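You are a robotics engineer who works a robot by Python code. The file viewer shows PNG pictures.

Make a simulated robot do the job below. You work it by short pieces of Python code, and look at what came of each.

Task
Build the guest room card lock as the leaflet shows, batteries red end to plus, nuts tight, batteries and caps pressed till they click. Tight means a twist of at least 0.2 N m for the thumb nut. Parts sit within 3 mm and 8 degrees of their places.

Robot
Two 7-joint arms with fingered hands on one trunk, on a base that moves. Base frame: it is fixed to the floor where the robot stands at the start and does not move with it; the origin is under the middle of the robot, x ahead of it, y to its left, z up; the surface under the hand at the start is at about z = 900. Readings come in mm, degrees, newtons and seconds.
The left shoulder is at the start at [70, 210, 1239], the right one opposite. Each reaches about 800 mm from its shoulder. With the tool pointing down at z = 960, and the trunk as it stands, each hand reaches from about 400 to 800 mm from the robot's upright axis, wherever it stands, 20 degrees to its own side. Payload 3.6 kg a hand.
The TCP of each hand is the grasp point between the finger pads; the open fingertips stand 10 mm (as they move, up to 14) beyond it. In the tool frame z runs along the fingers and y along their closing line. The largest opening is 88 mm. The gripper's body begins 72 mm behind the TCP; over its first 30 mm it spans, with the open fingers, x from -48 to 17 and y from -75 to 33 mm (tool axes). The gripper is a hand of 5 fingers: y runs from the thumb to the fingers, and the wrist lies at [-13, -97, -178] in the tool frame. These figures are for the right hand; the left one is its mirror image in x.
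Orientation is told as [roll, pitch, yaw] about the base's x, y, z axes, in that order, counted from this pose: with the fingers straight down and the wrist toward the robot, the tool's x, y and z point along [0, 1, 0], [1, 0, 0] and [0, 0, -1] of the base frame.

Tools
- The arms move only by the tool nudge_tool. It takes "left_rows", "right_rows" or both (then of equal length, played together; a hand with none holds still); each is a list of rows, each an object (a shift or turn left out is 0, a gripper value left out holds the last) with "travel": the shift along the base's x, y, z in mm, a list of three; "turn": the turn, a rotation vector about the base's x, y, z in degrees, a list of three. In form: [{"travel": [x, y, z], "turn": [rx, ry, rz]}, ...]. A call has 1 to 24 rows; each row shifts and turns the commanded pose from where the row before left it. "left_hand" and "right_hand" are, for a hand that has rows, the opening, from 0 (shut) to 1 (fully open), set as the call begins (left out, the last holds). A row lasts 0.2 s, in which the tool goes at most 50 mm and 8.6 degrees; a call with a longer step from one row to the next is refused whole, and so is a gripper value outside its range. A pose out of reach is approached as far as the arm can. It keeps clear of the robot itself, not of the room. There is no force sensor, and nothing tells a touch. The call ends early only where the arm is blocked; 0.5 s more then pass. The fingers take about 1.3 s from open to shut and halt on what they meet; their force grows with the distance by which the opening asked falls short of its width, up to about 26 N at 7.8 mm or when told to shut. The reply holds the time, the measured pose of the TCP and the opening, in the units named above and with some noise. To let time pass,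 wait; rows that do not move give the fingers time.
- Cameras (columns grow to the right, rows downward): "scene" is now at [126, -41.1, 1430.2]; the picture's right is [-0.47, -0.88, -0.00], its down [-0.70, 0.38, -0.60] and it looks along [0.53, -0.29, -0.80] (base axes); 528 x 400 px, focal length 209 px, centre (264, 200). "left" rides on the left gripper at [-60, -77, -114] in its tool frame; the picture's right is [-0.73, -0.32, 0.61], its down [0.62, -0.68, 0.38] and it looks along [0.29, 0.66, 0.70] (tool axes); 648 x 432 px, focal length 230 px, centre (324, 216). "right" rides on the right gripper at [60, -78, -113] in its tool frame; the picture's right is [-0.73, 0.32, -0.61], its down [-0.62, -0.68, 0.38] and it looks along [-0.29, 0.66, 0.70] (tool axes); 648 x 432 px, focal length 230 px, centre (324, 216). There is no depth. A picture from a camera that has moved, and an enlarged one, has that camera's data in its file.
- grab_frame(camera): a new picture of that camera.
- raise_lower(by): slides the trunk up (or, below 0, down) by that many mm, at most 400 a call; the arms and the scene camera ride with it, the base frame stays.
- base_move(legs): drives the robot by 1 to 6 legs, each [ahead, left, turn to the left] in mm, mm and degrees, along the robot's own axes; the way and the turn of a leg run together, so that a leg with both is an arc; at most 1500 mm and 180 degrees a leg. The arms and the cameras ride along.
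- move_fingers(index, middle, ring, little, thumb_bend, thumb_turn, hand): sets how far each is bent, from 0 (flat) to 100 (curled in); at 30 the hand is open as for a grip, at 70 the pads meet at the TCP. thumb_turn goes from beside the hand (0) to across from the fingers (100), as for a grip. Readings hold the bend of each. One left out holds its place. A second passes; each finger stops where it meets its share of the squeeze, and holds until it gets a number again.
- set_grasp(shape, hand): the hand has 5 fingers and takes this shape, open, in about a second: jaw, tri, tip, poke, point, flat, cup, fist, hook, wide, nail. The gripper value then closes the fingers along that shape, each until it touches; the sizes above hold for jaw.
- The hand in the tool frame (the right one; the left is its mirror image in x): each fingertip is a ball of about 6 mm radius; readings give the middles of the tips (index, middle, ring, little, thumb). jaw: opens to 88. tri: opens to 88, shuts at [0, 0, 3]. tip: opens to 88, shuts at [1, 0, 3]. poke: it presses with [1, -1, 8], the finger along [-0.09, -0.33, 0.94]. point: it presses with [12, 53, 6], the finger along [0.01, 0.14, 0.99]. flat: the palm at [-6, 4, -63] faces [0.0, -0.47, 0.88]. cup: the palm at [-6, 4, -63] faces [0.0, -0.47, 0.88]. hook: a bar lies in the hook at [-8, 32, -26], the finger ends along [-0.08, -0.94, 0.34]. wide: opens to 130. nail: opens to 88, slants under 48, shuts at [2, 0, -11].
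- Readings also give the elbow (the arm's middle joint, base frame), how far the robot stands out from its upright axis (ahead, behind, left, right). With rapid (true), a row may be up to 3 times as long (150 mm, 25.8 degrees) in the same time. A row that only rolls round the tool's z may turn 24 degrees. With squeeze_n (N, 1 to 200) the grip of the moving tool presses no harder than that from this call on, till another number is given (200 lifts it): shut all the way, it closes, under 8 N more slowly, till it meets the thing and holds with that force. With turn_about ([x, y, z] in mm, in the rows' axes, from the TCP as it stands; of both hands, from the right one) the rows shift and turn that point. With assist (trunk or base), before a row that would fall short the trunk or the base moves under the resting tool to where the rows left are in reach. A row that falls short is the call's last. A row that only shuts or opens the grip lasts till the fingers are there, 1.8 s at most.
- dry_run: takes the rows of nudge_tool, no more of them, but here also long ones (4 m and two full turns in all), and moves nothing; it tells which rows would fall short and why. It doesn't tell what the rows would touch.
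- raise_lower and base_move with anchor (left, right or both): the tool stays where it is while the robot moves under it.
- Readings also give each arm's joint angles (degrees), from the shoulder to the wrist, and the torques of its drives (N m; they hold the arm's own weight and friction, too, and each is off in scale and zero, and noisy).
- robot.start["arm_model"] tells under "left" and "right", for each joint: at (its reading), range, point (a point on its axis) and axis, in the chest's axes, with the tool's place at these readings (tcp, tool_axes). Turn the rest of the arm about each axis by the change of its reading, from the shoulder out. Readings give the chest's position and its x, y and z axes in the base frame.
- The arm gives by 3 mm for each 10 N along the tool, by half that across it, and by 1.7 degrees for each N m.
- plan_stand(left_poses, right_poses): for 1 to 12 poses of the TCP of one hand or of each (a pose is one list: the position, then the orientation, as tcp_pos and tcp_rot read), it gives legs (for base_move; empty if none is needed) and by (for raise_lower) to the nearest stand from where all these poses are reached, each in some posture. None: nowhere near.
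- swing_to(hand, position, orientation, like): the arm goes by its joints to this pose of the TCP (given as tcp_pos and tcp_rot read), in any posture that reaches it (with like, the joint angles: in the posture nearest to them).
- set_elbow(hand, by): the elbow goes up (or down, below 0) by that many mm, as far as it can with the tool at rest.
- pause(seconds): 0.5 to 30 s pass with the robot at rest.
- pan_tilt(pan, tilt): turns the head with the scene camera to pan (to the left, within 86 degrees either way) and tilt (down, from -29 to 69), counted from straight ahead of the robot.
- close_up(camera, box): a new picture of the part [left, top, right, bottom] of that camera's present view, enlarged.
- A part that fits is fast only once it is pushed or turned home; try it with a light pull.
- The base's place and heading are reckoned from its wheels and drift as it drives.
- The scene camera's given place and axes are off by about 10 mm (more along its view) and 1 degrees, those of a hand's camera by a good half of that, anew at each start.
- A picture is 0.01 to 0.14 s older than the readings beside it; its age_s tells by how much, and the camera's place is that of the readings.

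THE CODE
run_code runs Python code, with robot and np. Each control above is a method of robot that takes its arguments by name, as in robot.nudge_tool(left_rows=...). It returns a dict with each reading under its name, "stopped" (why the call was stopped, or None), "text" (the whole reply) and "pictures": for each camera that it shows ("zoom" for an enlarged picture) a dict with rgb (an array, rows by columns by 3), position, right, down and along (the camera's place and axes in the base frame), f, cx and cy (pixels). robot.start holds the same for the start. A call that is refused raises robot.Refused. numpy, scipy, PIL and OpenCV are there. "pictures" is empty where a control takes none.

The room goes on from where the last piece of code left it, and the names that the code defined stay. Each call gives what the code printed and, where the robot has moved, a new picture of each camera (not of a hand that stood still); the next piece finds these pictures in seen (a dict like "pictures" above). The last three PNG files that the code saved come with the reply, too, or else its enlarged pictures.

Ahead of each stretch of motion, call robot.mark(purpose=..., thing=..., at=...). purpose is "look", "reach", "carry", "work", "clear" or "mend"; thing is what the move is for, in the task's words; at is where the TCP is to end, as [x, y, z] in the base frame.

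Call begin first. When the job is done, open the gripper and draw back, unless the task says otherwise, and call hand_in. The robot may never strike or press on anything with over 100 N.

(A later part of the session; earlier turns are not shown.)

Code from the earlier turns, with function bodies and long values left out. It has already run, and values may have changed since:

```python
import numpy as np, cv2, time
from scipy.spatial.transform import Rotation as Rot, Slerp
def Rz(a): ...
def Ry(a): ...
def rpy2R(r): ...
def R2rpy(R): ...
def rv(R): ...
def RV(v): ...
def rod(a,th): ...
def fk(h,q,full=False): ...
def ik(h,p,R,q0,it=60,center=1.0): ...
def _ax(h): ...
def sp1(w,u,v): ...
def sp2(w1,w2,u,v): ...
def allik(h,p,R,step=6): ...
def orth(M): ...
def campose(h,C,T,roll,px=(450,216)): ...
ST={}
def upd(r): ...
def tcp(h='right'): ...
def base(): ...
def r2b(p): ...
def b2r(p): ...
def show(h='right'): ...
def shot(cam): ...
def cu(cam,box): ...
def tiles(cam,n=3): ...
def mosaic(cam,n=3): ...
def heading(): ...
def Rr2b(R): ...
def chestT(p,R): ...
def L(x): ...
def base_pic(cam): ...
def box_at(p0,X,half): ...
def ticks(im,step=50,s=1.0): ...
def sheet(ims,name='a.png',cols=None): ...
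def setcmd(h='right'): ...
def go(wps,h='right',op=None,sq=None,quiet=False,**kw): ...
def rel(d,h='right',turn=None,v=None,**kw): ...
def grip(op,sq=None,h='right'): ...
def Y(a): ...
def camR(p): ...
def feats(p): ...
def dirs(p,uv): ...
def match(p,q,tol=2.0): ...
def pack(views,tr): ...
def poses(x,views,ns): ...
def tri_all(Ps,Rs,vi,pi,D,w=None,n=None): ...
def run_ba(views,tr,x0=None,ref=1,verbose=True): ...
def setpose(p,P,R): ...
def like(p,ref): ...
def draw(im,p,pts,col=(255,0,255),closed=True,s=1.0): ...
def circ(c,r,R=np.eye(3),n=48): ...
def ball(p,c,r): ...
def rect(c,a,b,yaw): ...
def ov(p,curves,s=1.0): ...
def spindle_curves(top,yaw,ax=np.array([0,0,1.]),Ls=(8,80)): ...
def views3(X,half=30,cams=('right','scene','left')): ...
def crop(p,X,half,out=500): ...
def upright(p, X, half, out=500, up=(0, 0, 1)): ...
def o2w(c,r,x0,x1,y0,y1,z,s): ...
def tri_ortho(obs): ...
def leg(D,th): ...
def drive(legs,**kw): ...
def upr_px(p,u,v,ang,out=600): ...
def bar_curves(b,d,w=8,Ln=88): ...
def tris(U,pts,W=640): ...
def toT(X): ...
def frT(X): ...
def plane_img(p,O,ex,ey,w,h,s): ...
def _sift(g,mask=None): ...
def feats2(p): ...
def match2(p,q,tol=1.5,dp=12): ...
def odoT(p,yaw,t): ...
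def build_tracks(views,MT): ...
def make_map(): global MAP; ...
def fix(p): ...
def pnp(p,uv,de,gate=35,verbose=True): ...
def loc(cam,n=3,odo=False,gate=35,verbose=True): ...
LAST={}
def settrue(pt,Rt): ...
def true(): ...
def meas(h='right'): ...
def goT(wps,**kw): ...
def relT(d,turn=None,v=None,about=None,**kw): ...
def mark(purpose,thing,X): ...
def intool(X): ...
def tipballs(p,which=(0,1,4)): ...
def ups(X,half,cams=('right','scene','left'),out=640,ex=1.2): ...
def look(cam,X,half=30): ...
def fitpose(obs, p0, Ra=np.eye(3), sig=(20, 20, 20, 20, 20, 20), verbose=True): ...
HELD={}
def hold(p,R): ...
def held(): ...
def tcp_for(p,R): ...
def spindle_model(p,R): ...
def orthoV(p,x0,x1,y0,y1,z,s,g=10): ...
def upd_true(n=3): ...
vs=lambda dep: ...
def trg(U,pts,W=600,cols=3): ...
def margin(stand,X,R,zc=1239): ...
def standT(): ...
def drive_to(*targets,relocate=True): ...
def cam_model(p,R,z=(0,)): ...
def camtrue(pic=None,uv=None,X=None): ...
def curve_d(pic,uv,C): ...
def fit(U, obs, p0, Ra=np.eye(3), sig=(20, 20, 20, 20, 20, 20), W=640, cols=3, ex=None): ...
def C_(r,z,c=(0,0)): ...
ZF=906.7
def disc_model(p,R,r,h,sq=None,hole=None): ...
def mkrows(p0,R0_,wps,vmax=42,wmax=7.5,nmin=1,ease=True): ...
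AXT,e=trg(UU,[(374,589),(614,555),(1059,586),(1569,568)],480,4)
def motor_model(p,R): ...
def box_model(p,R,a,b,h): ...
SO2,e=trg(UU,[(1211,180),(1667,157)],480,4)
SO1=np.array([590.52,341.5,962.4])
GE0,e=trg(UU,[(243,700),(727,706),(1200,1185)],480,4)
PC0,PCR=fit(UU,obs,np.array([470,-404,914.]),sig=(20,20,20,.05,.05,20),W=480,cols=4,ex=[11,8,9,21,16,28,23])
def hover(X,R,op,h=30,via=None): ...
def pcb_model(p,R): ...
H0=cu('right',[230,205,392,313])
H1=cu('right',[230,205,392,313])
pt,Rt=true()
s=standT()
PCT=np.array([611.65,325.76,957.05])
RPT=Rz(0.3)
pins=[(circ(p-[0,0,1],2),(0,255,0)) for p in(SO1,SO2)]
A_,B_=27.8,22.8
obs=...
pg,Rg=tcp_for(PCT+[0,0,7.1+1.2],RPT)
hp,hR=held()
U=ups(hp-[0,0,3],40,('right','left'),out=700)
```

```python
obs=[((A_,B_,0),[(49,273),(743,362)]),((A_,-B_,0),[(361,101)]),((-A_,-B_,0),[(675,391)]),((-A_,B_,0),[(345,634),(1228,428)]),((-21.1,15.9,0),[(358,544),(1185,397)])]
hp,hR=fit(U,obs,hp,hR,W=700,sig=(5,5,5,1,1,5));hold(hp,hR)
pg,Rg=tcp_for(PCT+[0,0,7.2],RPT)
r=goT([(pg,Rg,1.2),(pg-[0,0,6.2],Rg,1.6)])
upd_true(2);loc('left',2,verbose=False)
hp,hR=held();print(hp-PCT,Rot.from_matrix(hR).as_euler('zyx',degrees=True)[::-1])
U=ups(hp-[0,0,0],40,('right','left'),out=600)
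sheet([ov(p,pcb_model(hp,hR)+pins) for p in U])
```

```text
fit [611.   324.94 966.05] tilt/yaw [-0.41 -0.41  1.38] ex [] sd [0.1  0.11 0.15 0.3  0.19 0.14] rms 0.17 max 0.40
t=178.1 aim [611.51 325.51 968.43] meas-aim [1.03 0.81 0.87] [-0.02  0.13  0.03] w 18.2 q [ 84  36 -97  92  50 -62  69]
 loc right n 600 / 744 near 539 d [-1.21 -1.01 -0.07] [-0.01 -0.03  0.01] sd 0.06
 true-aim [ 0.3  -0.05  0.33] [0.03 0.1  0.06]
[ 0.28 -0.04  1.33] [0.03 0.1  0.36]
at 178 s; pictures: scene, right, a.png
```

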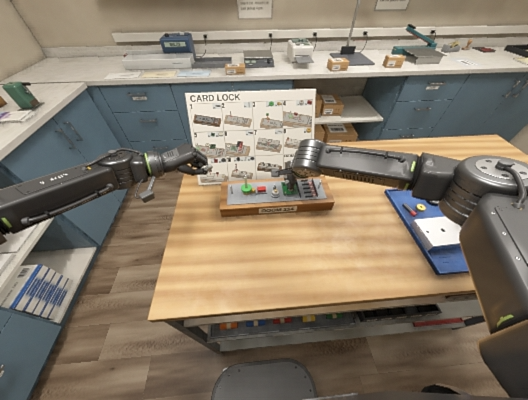

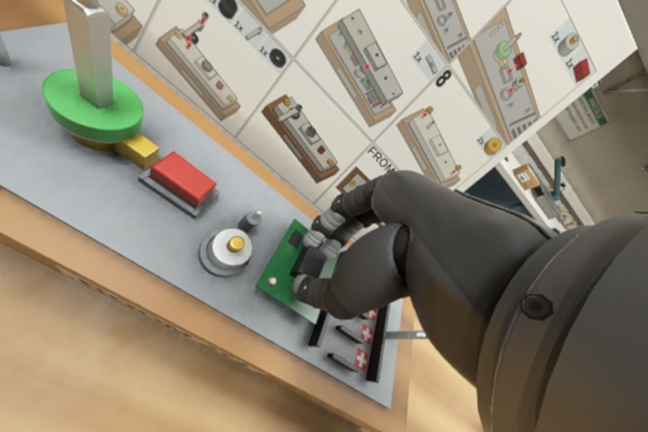

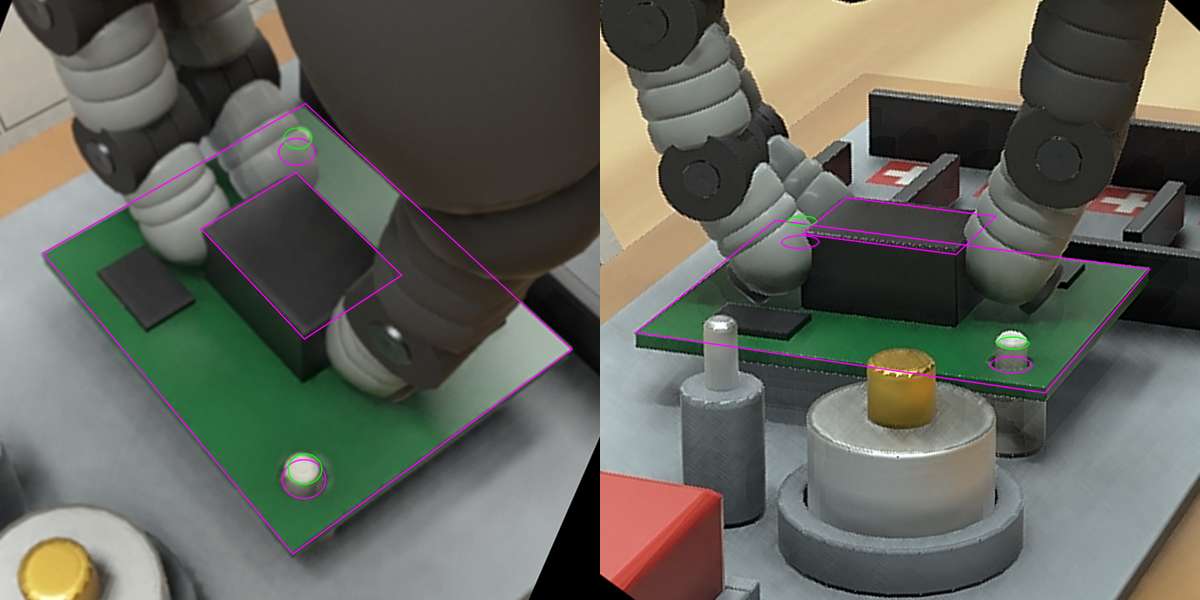

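```python
r=relT([0,0,-2.2])
mark('clear','circuit board',PCT+[0,-50,70])
grip(0.33)
pt,Rt=true()
r=goT([(pt+[0,0,35],None,18),(pt+[-20,-70,68],None,35)])
loc('left',2,verbose=False);upd_true(2)
U=ups(PCT,40,('right','left'),out=480)
ims=[ov(p,pcb_model(PCT,RPT)) for p in U]
mark('reach','gear',GE0)
r=upd(robot.set_grasp(shape='nail',hand='right'));print(ST['right_fingertips'],ST['right_gripper_width'])
drive_to((0,130,0))
Rp=Y(10)
pg=np.array([GE0[0],GE0[1],ZF+10])
r=hover(pg,Rp,0.53,h=16)
camtrue();print(ST['right_fingertips'],ST['right_gripper_width'])
U=ups(GE0+[0,0,12],40,('right','scene'),out=480)
def gear_model(p,R): return disc_model(p,R,18.2,7,hole=2.3)
sheet(ims+[ov(p,gear_model(GE0,np.eye(3))+tipballs(p,(0,4))) for p in U])
```

```text
t=178.8 aim [611.81 325.46 966.56] meas-aim [ 0.15 -0.74  1.14] [ 0.06 -0.07 -0.14] w 18.3 q [ 84  36 -97  92  50 -62  70]
grip w 30.3 tips [[7.6, 20.5, 2.4], [-7.2, 19.5, 3.2], [-21.3, -6.2, -47.9], [-30.5, -7.3, -53.8], [0.7, -17.8, 2.5]] err [-0.45  0.41  1.02]
t=182.3 aim [ 591.81  255.46 1034.56] meas-aim [-1.07 -0.19 -2.76] [ 0.06  0.03 -0.04] w 30.0 q [ 91  49 -95 101  58 -64  62]
 loc right n 762 / 970 near 669 d [0.78 0.01 0.59] [-0.02 -0.03 -0.08] sd 0.06
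 true-aim [-0.75  0.32 -2.07] [ 0.09 -0.04  0.  ]
[[1.9, 48.2, 1.9], [-7.3, -3.4, -35.8], [-21.1, -6.5, -47.6], [-31.1, -7.6, -51.4], [-0.6, -49.3, 1.4]] 82.7
 loc scene n 782 / 953 near 1 d [-0.5   8.18 -0.05] [ 0.04  0.   -0.08] sd 0.1
stand [ -8.09 129.54  -0.07] t 185.5 tcp [ 588.86  -66.07 1031.5 ]
t=189.2 aim [ 388.24 -424.39  932.7 ] meas-aim [-0.65 -2.72 -0.4 ] [0.08 0.12 0.23] w 46.8 q [  84  101 -108   93  112  -32  -34]
 camtrue-aim [-1.46 -2.71 -1.3 ] [ 0.12 -0.05  0.04]
[[-0.4, 30.3, -10.8], [-7.8, -2.9, -40.0], [-21.2, -5.7, -46.3], [-31.1, -7.6, -51.4], [-0.8, -30.2, -11.1]] 46.8
at 189 s; pictures: scene, right, left, a.png
```

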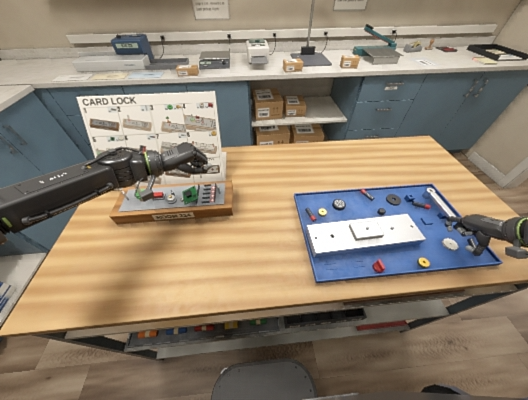

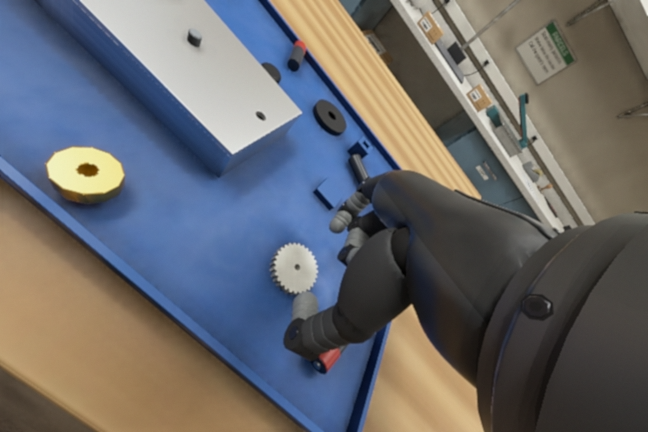

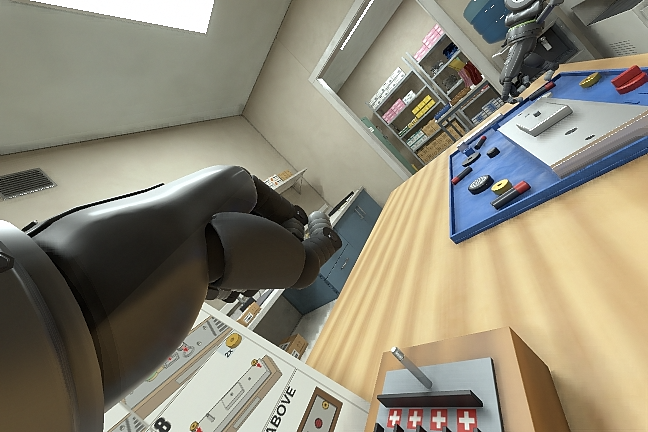

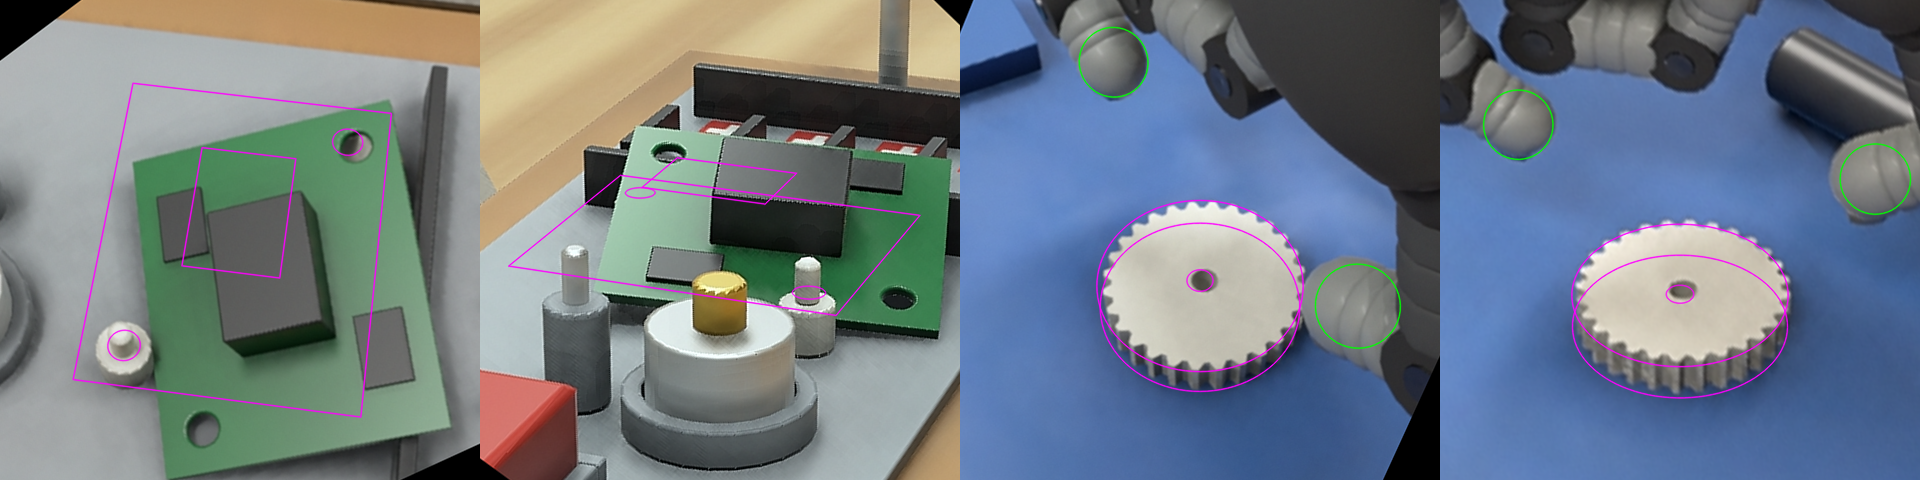

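```python
PCBV=[LAST['right'],LAST['left']]
camtrue(U[0],(1201-960,280),GE0)
pt,Rt=true()
U=ups(pt+[0,0,12],50,('right','scene','left'),out=640)
sheet([ov(p,tipballs(p,(0,4))) for p in U])
```

```text
shift [-0.02  0.2   0.  ]
 camtrue-aim [-0.02  0.2   0.  ] [-0.  0.  0.]
at 189 s; pictures: a.png
```

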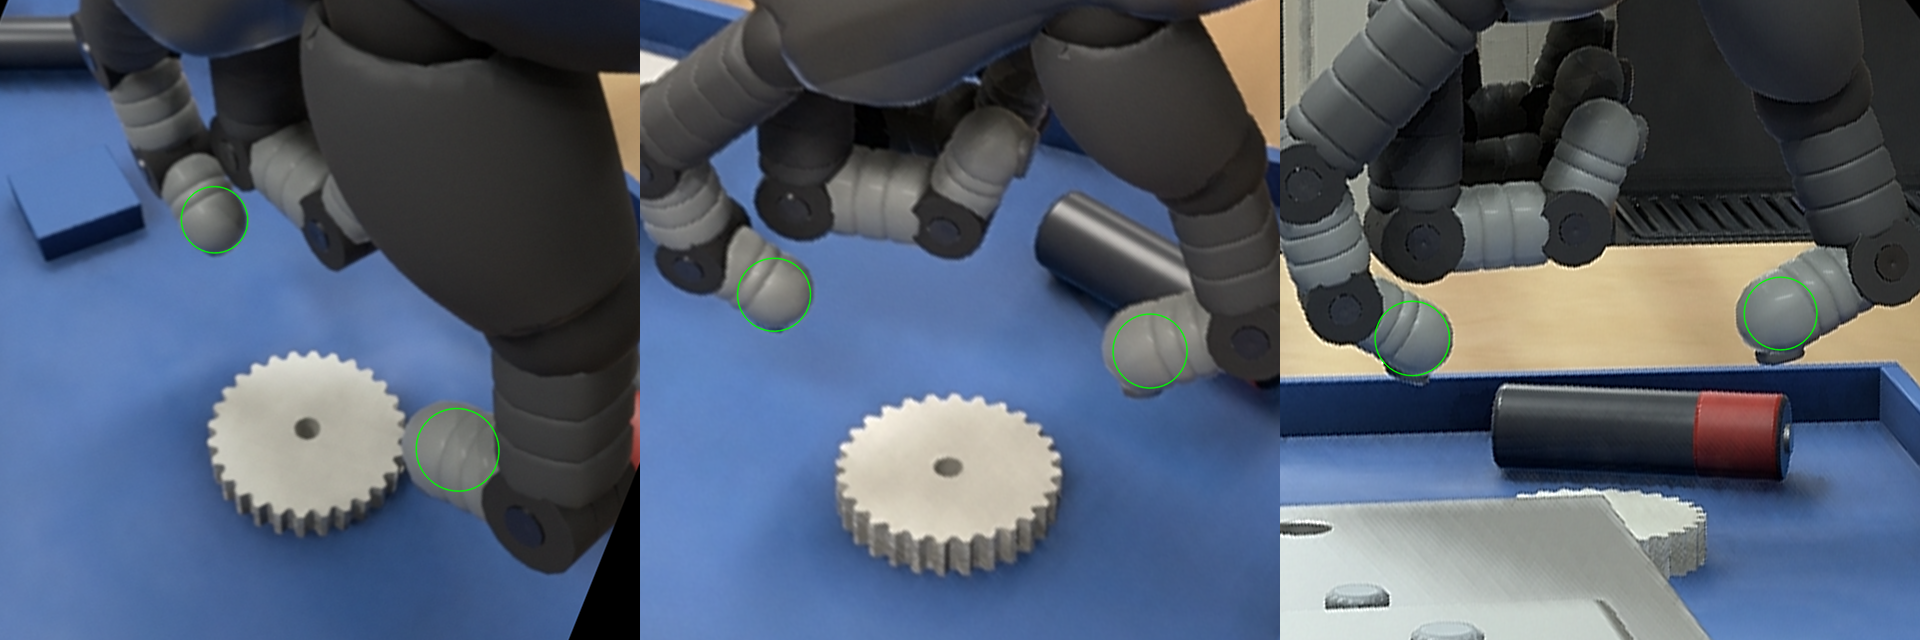

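```python
pg=np.array([GE0[0],GE0[1],902.6])
r=goT([(pg+[0,0,10],Rp,7),(pg,Rp,3.5)])
camtrue();print(ST['right_fingertips'],intool(GE0))
U=ups(GE0,36,('right','scene'),out=560)
sheet([ov(p,gear_model(GE0,np.eye(3))+tipballs(p,(0,4))) for p in U])
```

```text
t=190.7 aim [ 388.24 -424.39  902.6 ] meas-aim [1.64 1.51 0.6 ] [0.08 0.12 0.23] w 46.8 q [  83   98 -112   91  115  -27  -36]
 camtrue-aim [1.43 1.85 1.49] [ 0.08 -0.02  0.1 ]
[[-0.4, 30.3, -10.8], [-7.8, -2.9, -40.0], [-21.2, -5.7, -46.3], [-31.1, -7.6, -51.4], [-0.8, -30.2, -11.1]] [-1.56 -1.73 -9.26]
at 191 s; pictures: scene, right, a.png
```

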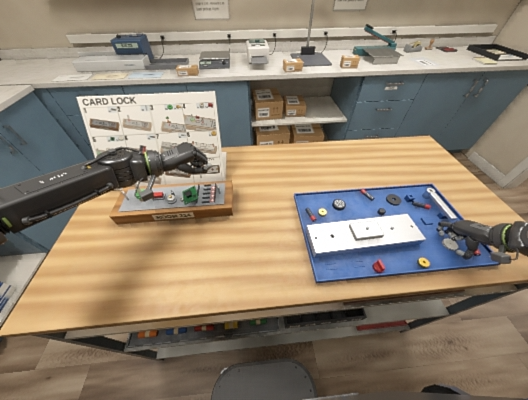

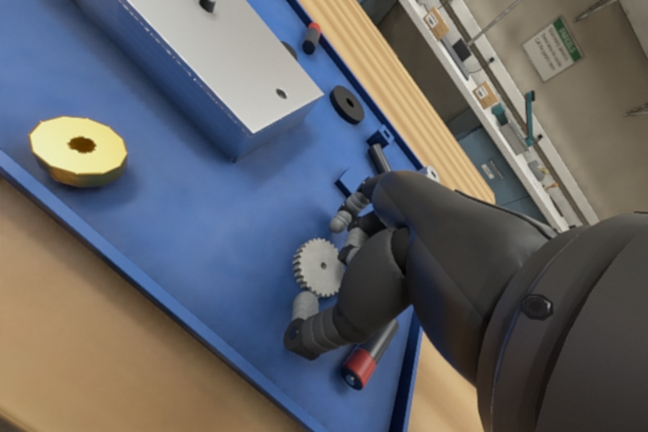

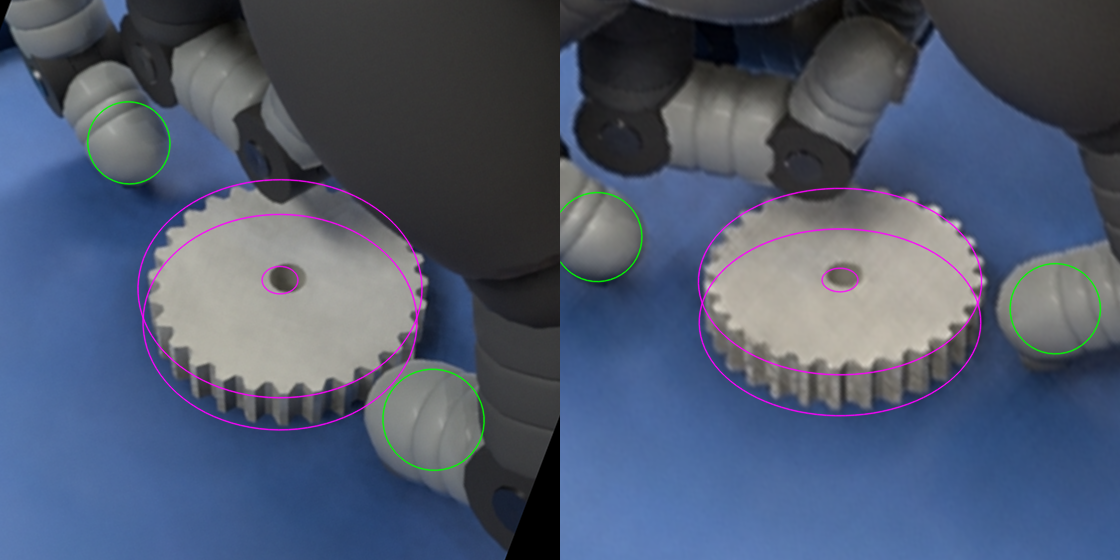

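```python
camtrue(U[0],(288,278),GE0);e=intool(GE0);print(e)
pt,Rt=true();d=Rt@[e[0]+0.5,e[1]*0.8,0]
r=goT([(pt+d+[0,0,2.5],None,3),(pt+d+[0,0,-0.3],None,3)])
camtrue();print(ST['right_fingertips'],intool(GE0))
U=ups(GE0,36,('right','scene'),out=560)
sheet([ov(p,gear_model(GE0,np.eye(3))+tipballs(p,(0,4))) for p in U])
```

```text
shift [0.21 1.06 0.  ]
 camtrue-aim [0.21 1.06 0.  ] [-0.  0.  0.]
[-2.57 -2.12 -9.27]
t=191.7 aim [ 388.57 -423.81  903.78] meas-aim [-0.86 -1.02  1.42] [0.12 0.06 0.13] w 46.8 q [  83   98 -112   90  116  -27  -38]
 camtrue-aim [-0.45 -0.65  0.53] [ 0.08  0.01 -0.12]
[[-0.4, 30.3, -10.8], [-7.8, -2.9, -40.0], [-21.2, -5.7, -46.3], [-31.1, -7.6, -51.4], [-0.8, -30.2, -11.1]] [ 0.08  0.13 -9.04]
at 192 s; pictures: scene, a.png
```

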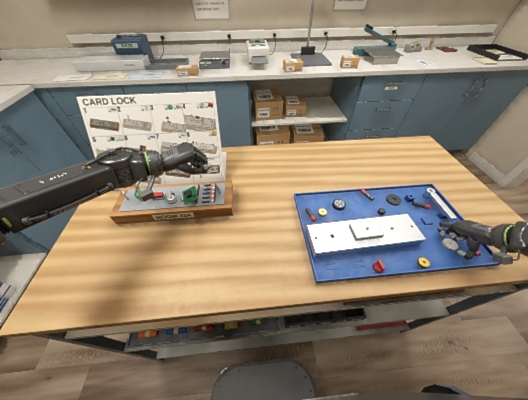

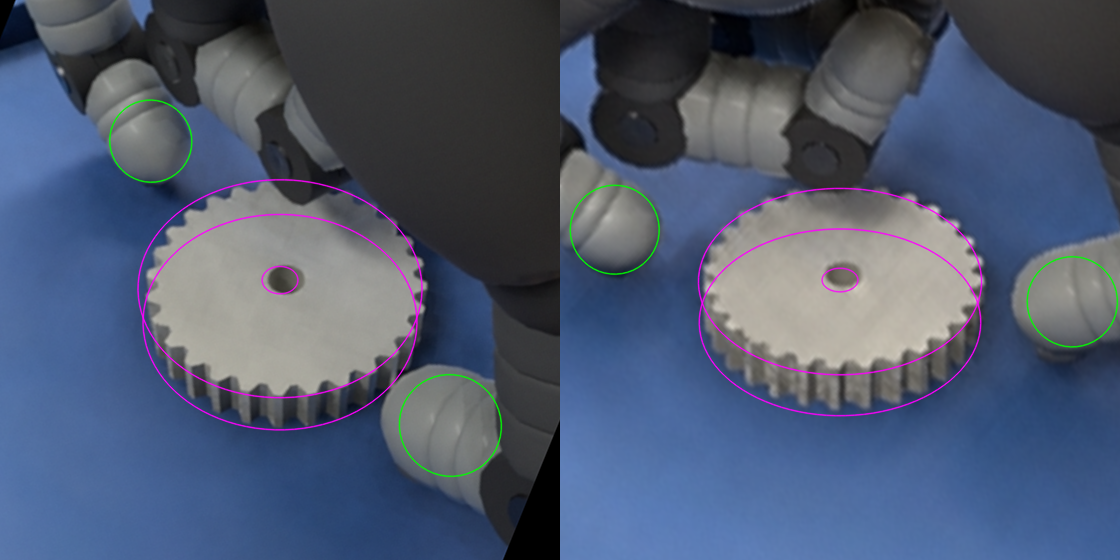

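```python
grip(0,sq=5)
U0=ups(GE0,32,('right','scene'),out=480)
mark('carry','gear',AXT)
camtrue();hold(GE0,np.eye(3))
r=relT([0,0,16],v=8);print(ST['right_fingertips'])
hp,hR=held()
U=ups(hp,32,('right','scene'),out=480)
sheet(U0+U)
```

```text
grip w 29.9 tips [[2.9, 19.9, -10.3], [-7.5, -2.8, -44.5], [-20.7, -5.9, -51.6], [-29.8, -6.5, -55.7], [1.7, -23.1, -12.3]] err [-1.26 -0.45  1.91]
 camtrue-aim [-0.36 -0.18  0.33] [-0.05  0.01  0.04]
t=194.4 aim [ 387.76 -424.64  920.64] meas-aim [ 1.53 -1.32 -0.74] [-0.02  0.12  0.21] w 29.4 q [  83  100 -109   92  113  -30  -35]
[[2.9, 19.9, -10.3], [-7.0, -2.5, -47.3], [-21.4, -4.9, -53.6], [-31.2, -5.0, -57.6], [1.0, -22.5, -10.8]]
at 194 s; pictures: scene, right, a.png
```

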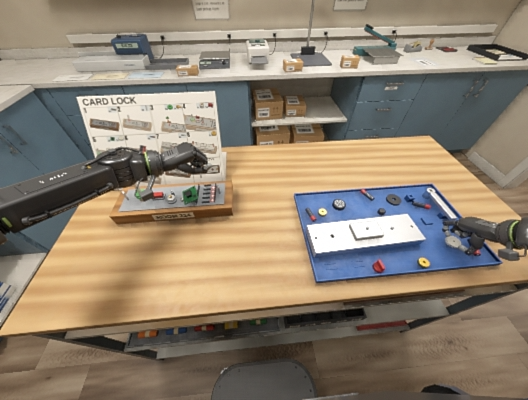

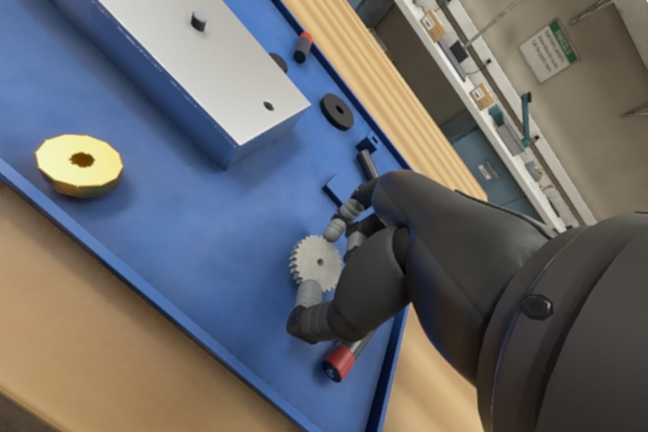

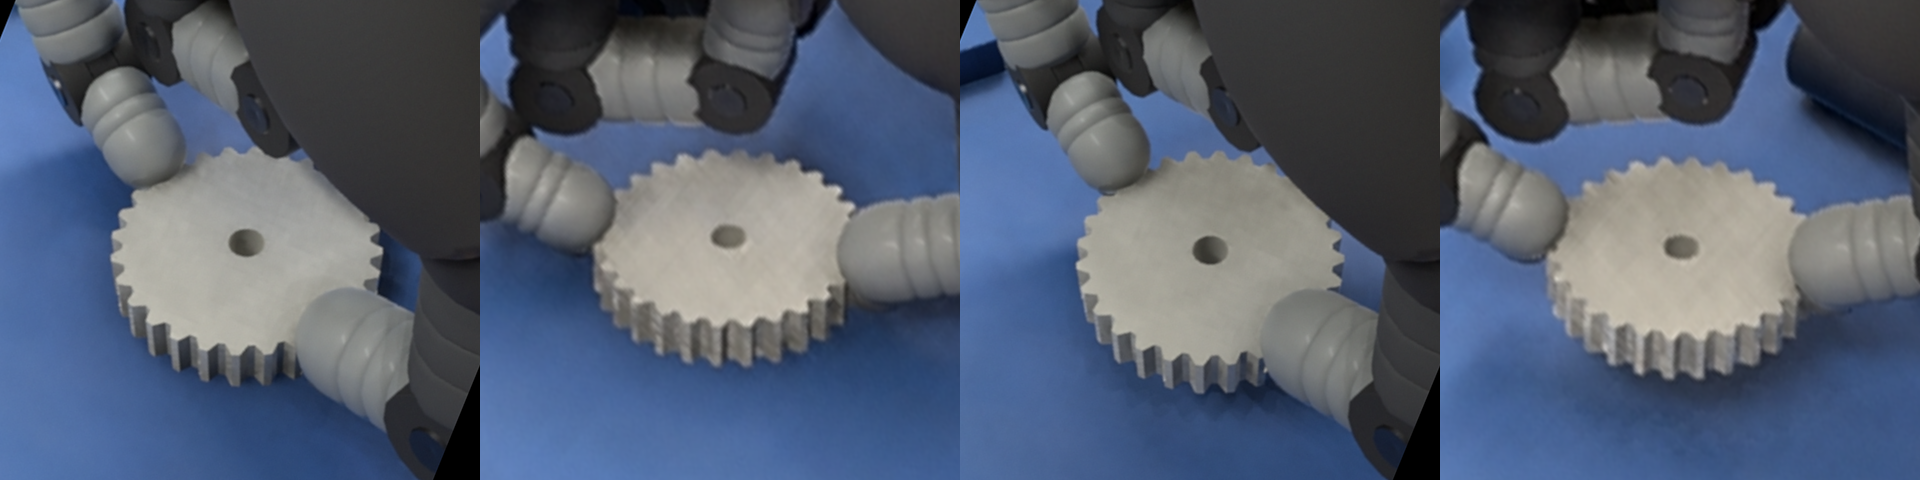

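```python
pt,Rt=true();s=standT()
r=goT([(pt+[10,15,55],None,25),([612,s[1]-115,1010],Y(50),36)])
drive_to((0,487,0))
upd_true(2)
pg,Rg=tcp_for(AXT+[0,0,7+10],held()[1])
r=goT([(pg+[0,0,12],Rg,14),(pg,Rg,5)])
upd_true();loc('left');loc('scene',2,verbose=False)
hp,hR=held();print(ST['right_fingertips'])
U=ups(hp-[0,0,6],28)
sheet([ov(p,gear_model(hp,hR)) for p in U])
```

```text
t=199.4 aim [ 612.     14.51 1010.  ] meas-aim [-1.21 -1.14 -0.6 ] [-0.33 -0.24  0.03] w 28.6 q [ 87  38 -94  81  93 -47  -9]
 loc scene n 695 / 868 near 0 d [  2.17 -12.74   0.19] [ 0.03 -0.01 -0.19] sd 0.13
stand [  6.58 473.8   -0.26] t 202.2 tcp [ 620.01  364.09 1009.5 ]
 loc right n 718 / 899 near 710 d [-0.17 -0.86  0.17] [ 0.01 -0.1   0.02] sd 0.09
 true-aim [ 0.63 -1.81  0.93] [ 0.16 -0.02 -0.01]
t=203.7 aim [616.06 372.35 980.59] meas-aim [-0.42 -1.12 -1.59] [-0.16  0.02  0.01] w 28.2 q [ 84  37 -95  81  90 -44  -7]
 loc right n 625 / 843 near 623 d [0.39 0.96 0.15] [-0.02  0.04 -0.01] sd 0.08
 true-aim [-0.49 -1.01 -0.12] [0.04 0.03 0.02]
 loc left n 622 / 888 near 608 d [ 0.56  0.66 -0.06] [-0.04 -0.01 -0.03] sd 0.08
[[1.8, 20.2, -9.5], [-7.0, -2.5, -47.3], [-21.4, -4.9, -53.6], [-31.2, -5.0, -57.6], [0.5, -21.8, -10.5]]
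at 204 s; pictures: scene, right, left, a.png
```

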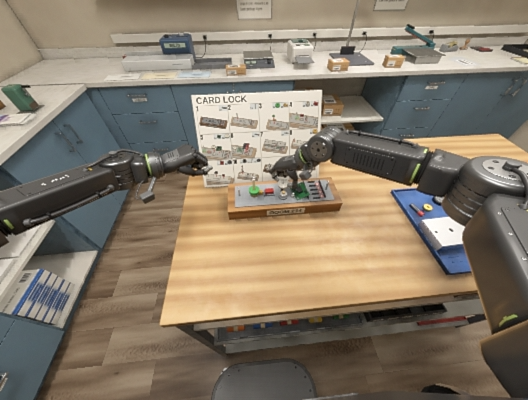

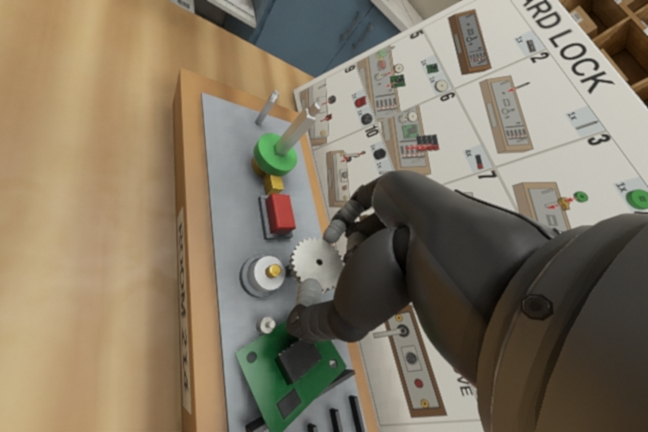

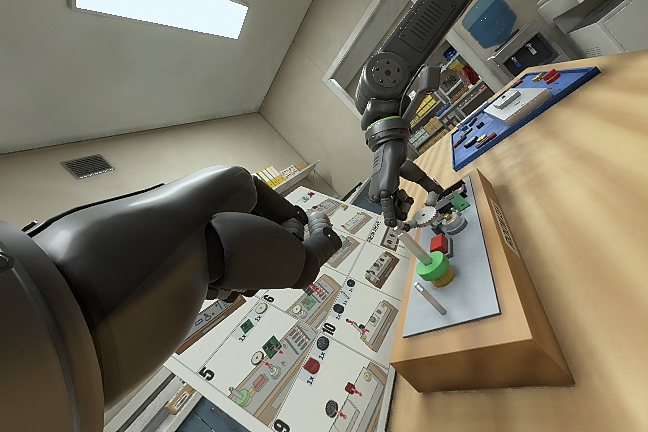

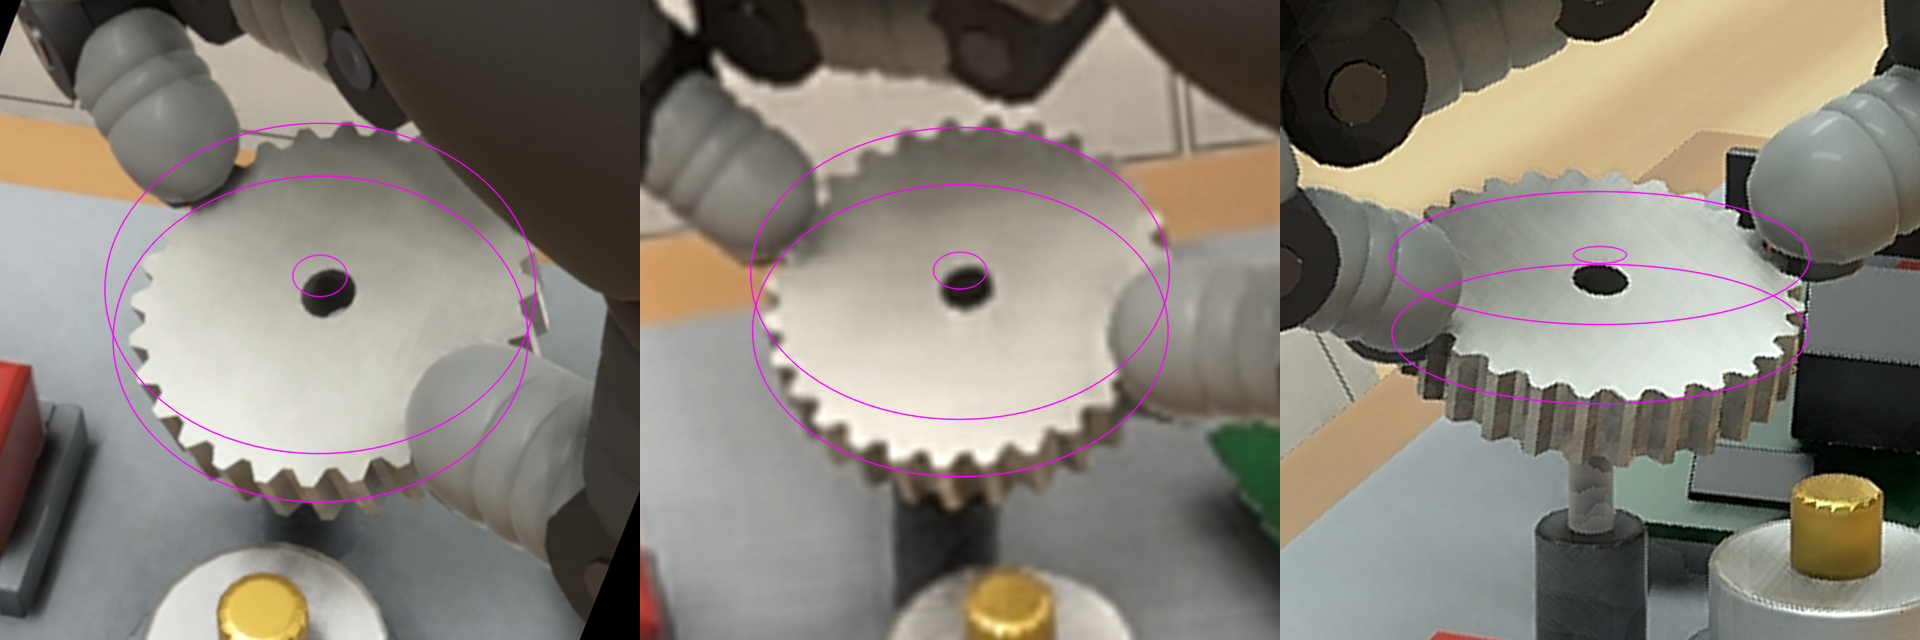

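```python
obs=[((0,0,0),[(328,293),(966,288),(1600,280)]),(C_(18.1,0),[(128,340),(350,123),(305,486),(215,464),(536,263),(764,300),(990,115),(945,473),(1163,220),(1597,170),(1624,398),(1801,312),(1447,345)]),(lambda h:C_(18.1,-h),[(1620,467),(325,521)])]
hp,hR=fit(U,obs,hp,hR,sig=(20,20,20,30,30,.05),ex=[7]);hold(hp,hR)
n=hR[:,2];ax=np.cross(n,[0,0,1]);Q=RV(ax/np.linalg.norm(ax)*np.degrees(np.arccos(n[2])));Rgear=Q@hR
pg,Rg=tcp_for(AXT+[0,0,7+0.8],Rgear);print(pg,R2rpy(Rg),intool(hp),margin(standT(),pg,Rg))
T=np.array(ST['right_fingertips'])@Rg.T+pg;print(T)
sheet([ov(p,gear_model(hp,hR)) for p in U])
```

```text
fit [616.01 371.22 986.69] tilt/yaw [-11.38 -11.07  38.72] ex [7.07] sd [0.08 0.07 0.09 0.44 0.53 0.05 0.19] rms 0.17 max 0.59
[614.61 374.21 974.23] [15.51 -1.34 49.68] [-0.44  0.18 -6.21] (37, [87, 33, -104, 68, 126, -43, -27])
[[ 628.15  388.92  984.33]
 [ 627.12  358.98 1017.86]
 [ 637.4   347.05 1020.03]
 [ 645.33  340.14 1021.26]
 [ 602.13  355.91  983.97]]
at 204 s; pictures: a.png
```

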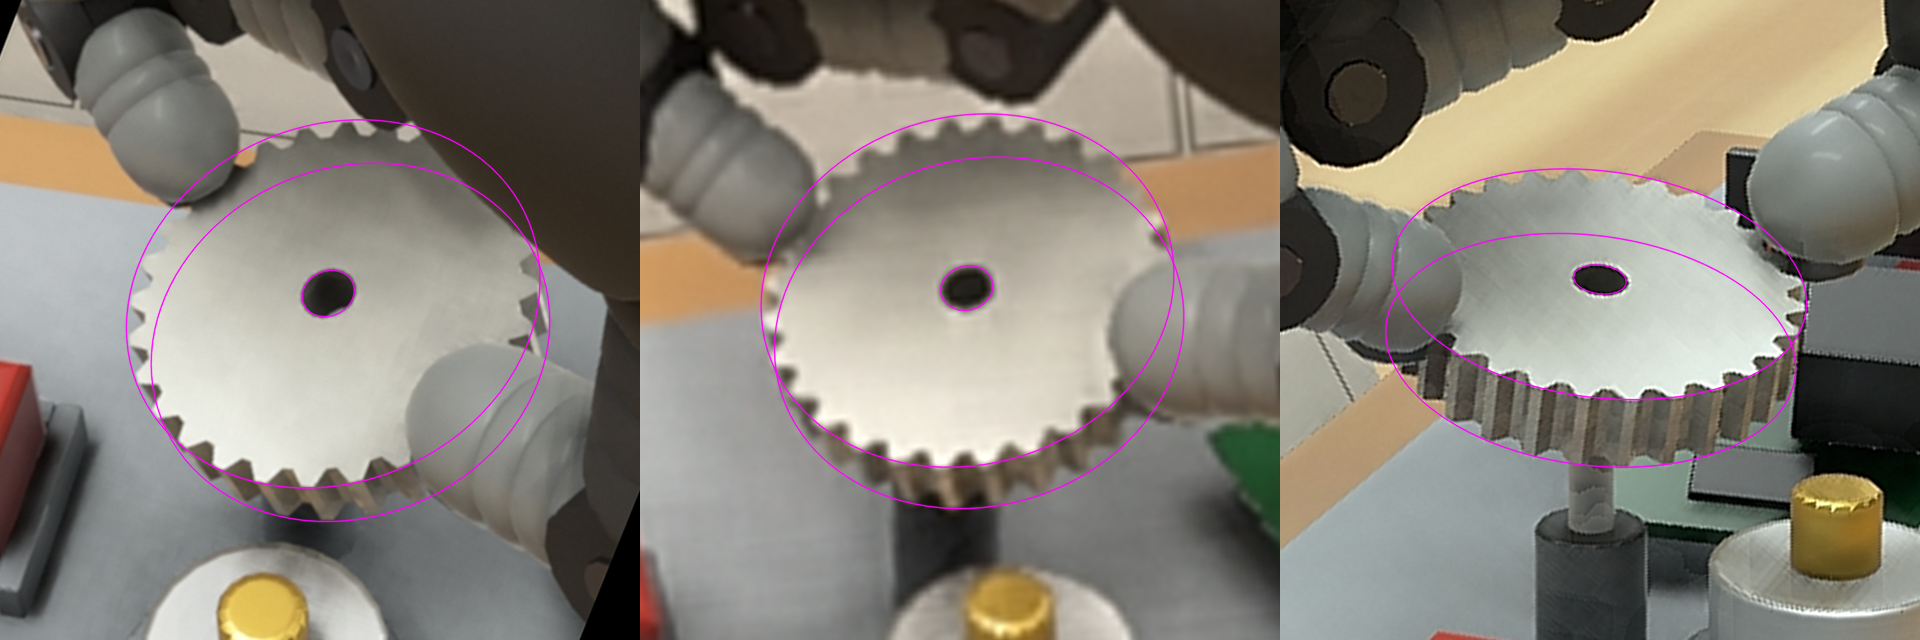

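```python
r=goT([(pg+[0,0,4],Rg,5,5.5),(pg+[0,0,0.7],Rg,1.7)])
upd_true(2);loc('left',2,verbose=False);loc('scene',2,verbose=False)
hp,hR=held();print(hp-AXT)
U=ups(hp-[0,0,6],26)
sheet([ov(p,gear_model(hp,hR)+[(circ(AXT-[0,0,1],2),(0,255,0))]) for p in U])
```

```text
t=205.0 aim [614.61 374.21 974.93] meas-aim [-1.21  0.57 -1.33] [ 0.06 -0.19  0.07] w 27.9 q [ 77  34 -86  69 109 -51 -22]
 loc right n 521 / 679 near 515 d [0.48 0.12 0.62] [-0.06  0.1  -0.09] sd 0.13
 true-aim [-1.25  0.62  0.17] [ 0.01 -0.18  0.05]
[-1.27  0.62  8.68]
at 205 s; pictures: scene, right, a.png
```

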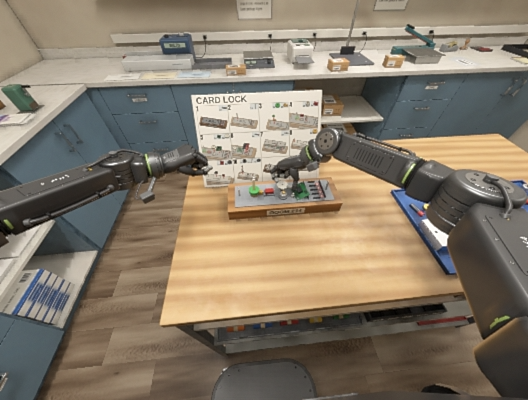

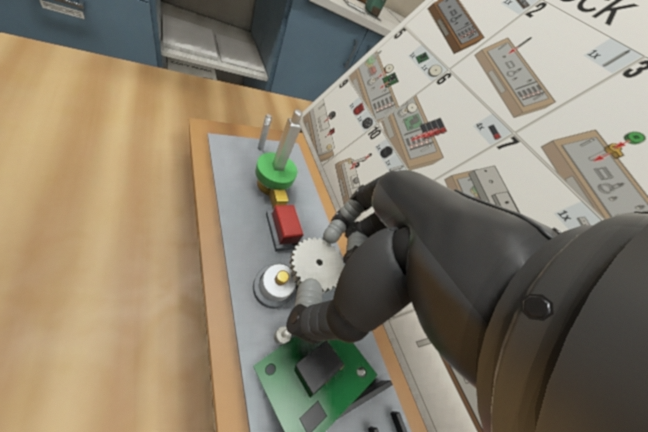

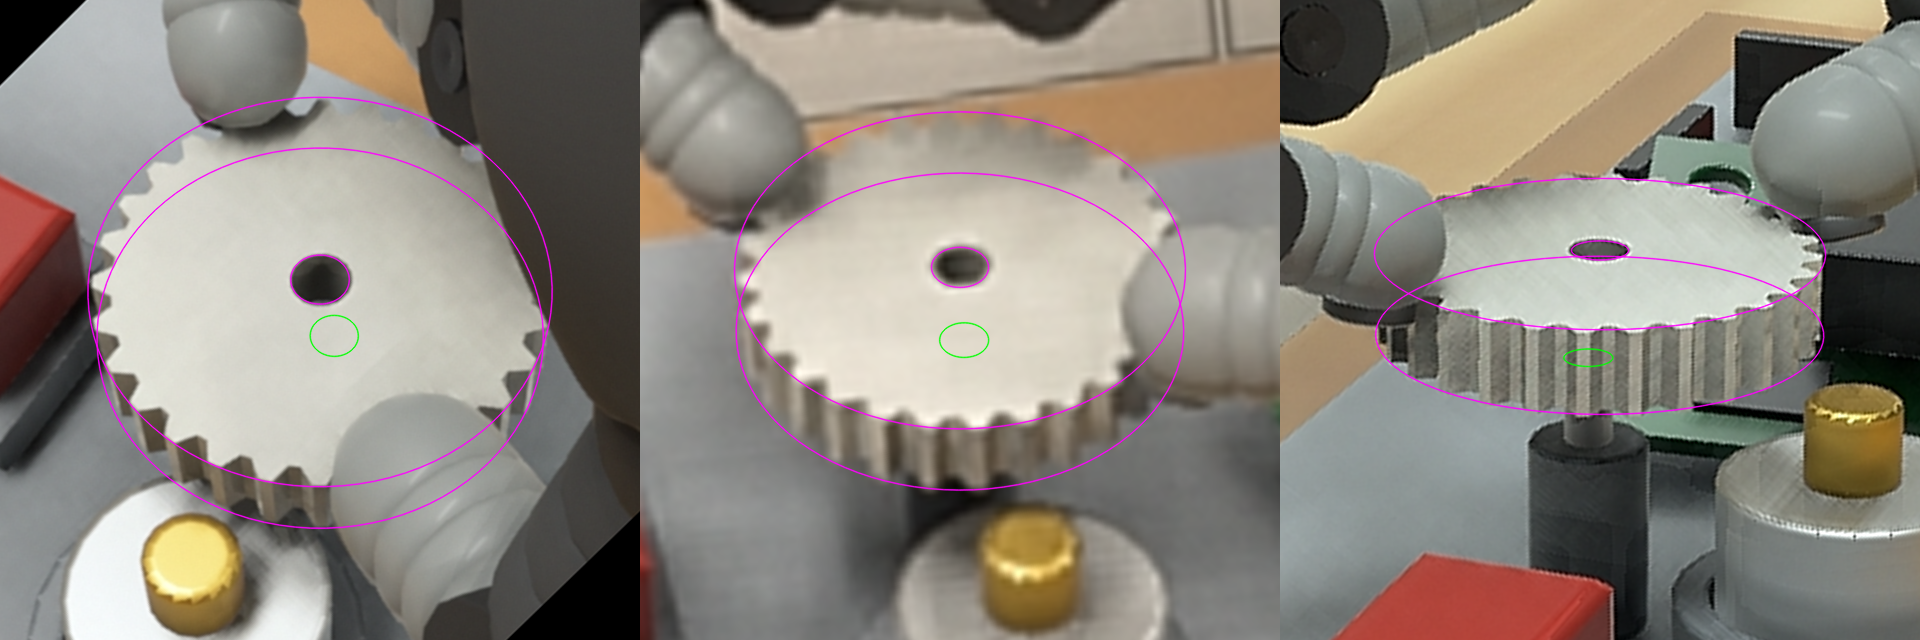

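```python
r=relT([1.3,-0.6,-1.4],v=1.2)
upd_true(2)
hp,hR=held();print(hp-AXT)
U=ups(hp-[0,0,6],24,('right',),out=400)
sheet([ov(p,gear_model(hp,hR)+[(circ(AXT-[0,0,1],2),(0,255,0))]) for p in U])
```

```text
t=205.5 aim [614.67 374.24 973.7 ] meas-aim [-0.17 -1.29  0.  ] [-0.23 -0.03  0.01] w 27.9 q [ 77  34 -86  69 109 -51 -22]
 loc right n 530 / 712 near 525 d [ 0.94 -0.65  0.62] [ 0.04  0.02 -0.02] sd 0.12
 true-aim [-0.16 -0.31  0.22] [-0.04 -0.05 -0.03]
[-0.13 -0.29  7.5 ]
at 206 s; pictures: scene, a.png
```

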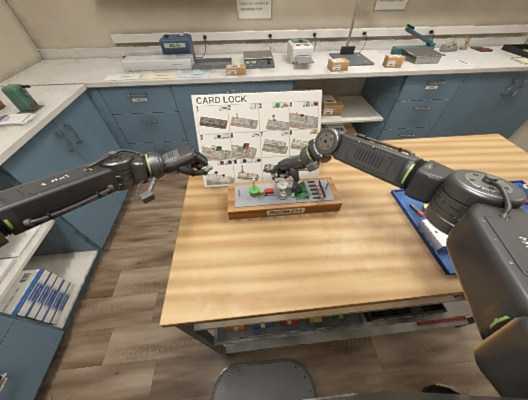

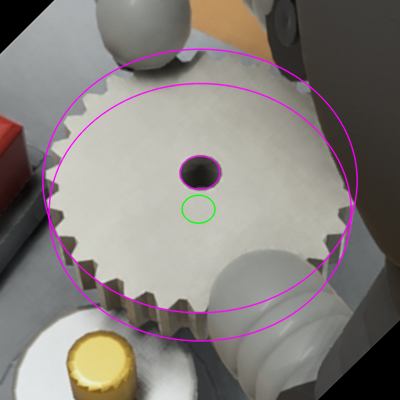

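```python
r=relT([0.1,0.2,-7.6],v=1.6)
upd_true(2);loc('left',2,verbose=False)
hp,hR=held();print(hp-AXT)
U=ups(hp-[0,0,4],26,('right','left'),out=480)
sheet([ov(p,gear_model(hp,hR)) for p in U])
```

```text
t=206.8 aim [614.6  374.12 966.32] meas-aim [-0.23 -1.43 -0.32] [ 0.03 -0.03  0.04] w 27.8 q [ 76  34 -86  68 109 -50 -23]
 loc right n 527 / 693 near 522 d [ 1.14 -0.18  1.67] [-0.    0.05 -0.03] sd 0.13
 true-aim [0.54 0.05 1.48] [ 0.02 -0.01  0.01]
[ 0.5  -0.04  1.39]
at 207 s; pictures: scene, right, a.png
```

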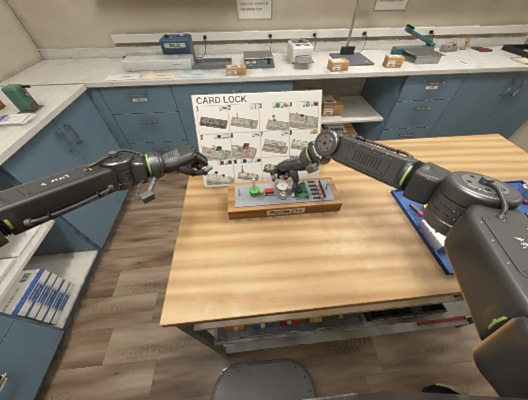

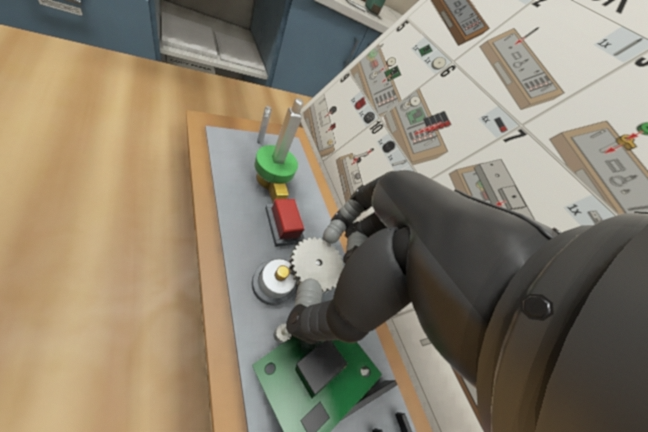

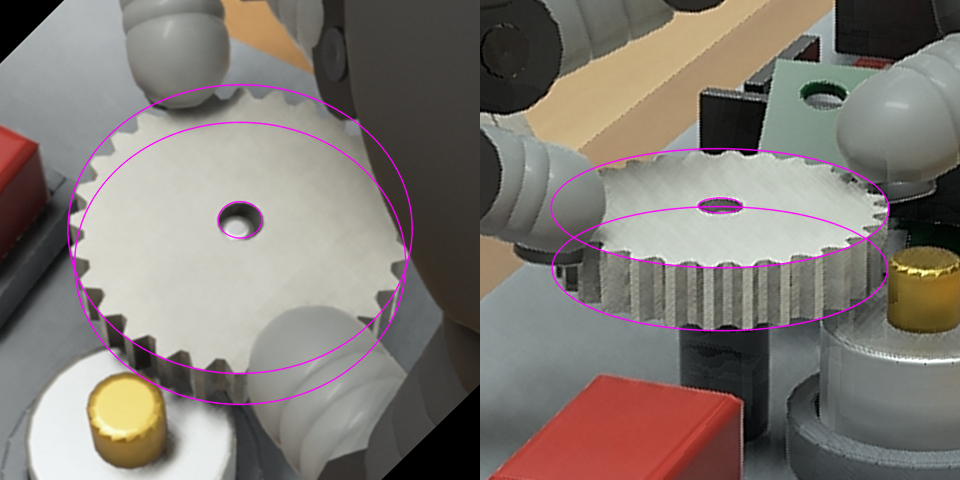

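```python
r=relT([-0.3,0,-1.5])
mark('clear','gear',AXT+[0,-30,50])
grip(0.52)
pt,Rt=true()
r=goT([(pt+[0,0,25],None,10),([610,335,1020],Y(20),25)])
upd_true(2);loc('left',verbose=False);loc('scene',2,verbose=False)
GS=AXT.copy();GS[2]=971.1
U=ups(GS-[0,0,4],26,('right','left'),out=400)
sheet([ov(p,gear_model(GS,np.eye(3))) for p in U],'a.png')
U=ups([606,315,958],45)
sheet(U,'b.png')
```

```text
t=207.6 aim [614.84 374.17 966.31] meas-aim [ 0.57  0.06 -1.41] [ 0.   -0.02  0.03] w 27.7 q [ 76  34 -86  68 109 -50 -23]
grip w 46.2 tips [[-0.1, 29.1, -9.9], [-8.0, -3.4, -40.0], [-21.2, -6.1, -47.9], [-30.0, -6.5, -51.7], [-0.7, -30.2, -11.0]] err [-1.06 -3.31  1.78]
t=211.7 aim [ 610.  335. 1020.] meas-aim [ 0.52  0.18 -2.1 ] [ 0.03 -0.09  0.14] w 46.2 q [  93   42 -101   94   67  -50   42]
 loc right n 781 / 950 near 776 d [ 0.35  0.21 -0.02] [0.1 0.1 0. ] sd 0.1
 true-aim [ 0.99  0.78 -1.03] [0.14 0.04 0.07]
at 212 s; pictures: scene, right, a.png, b.png
```

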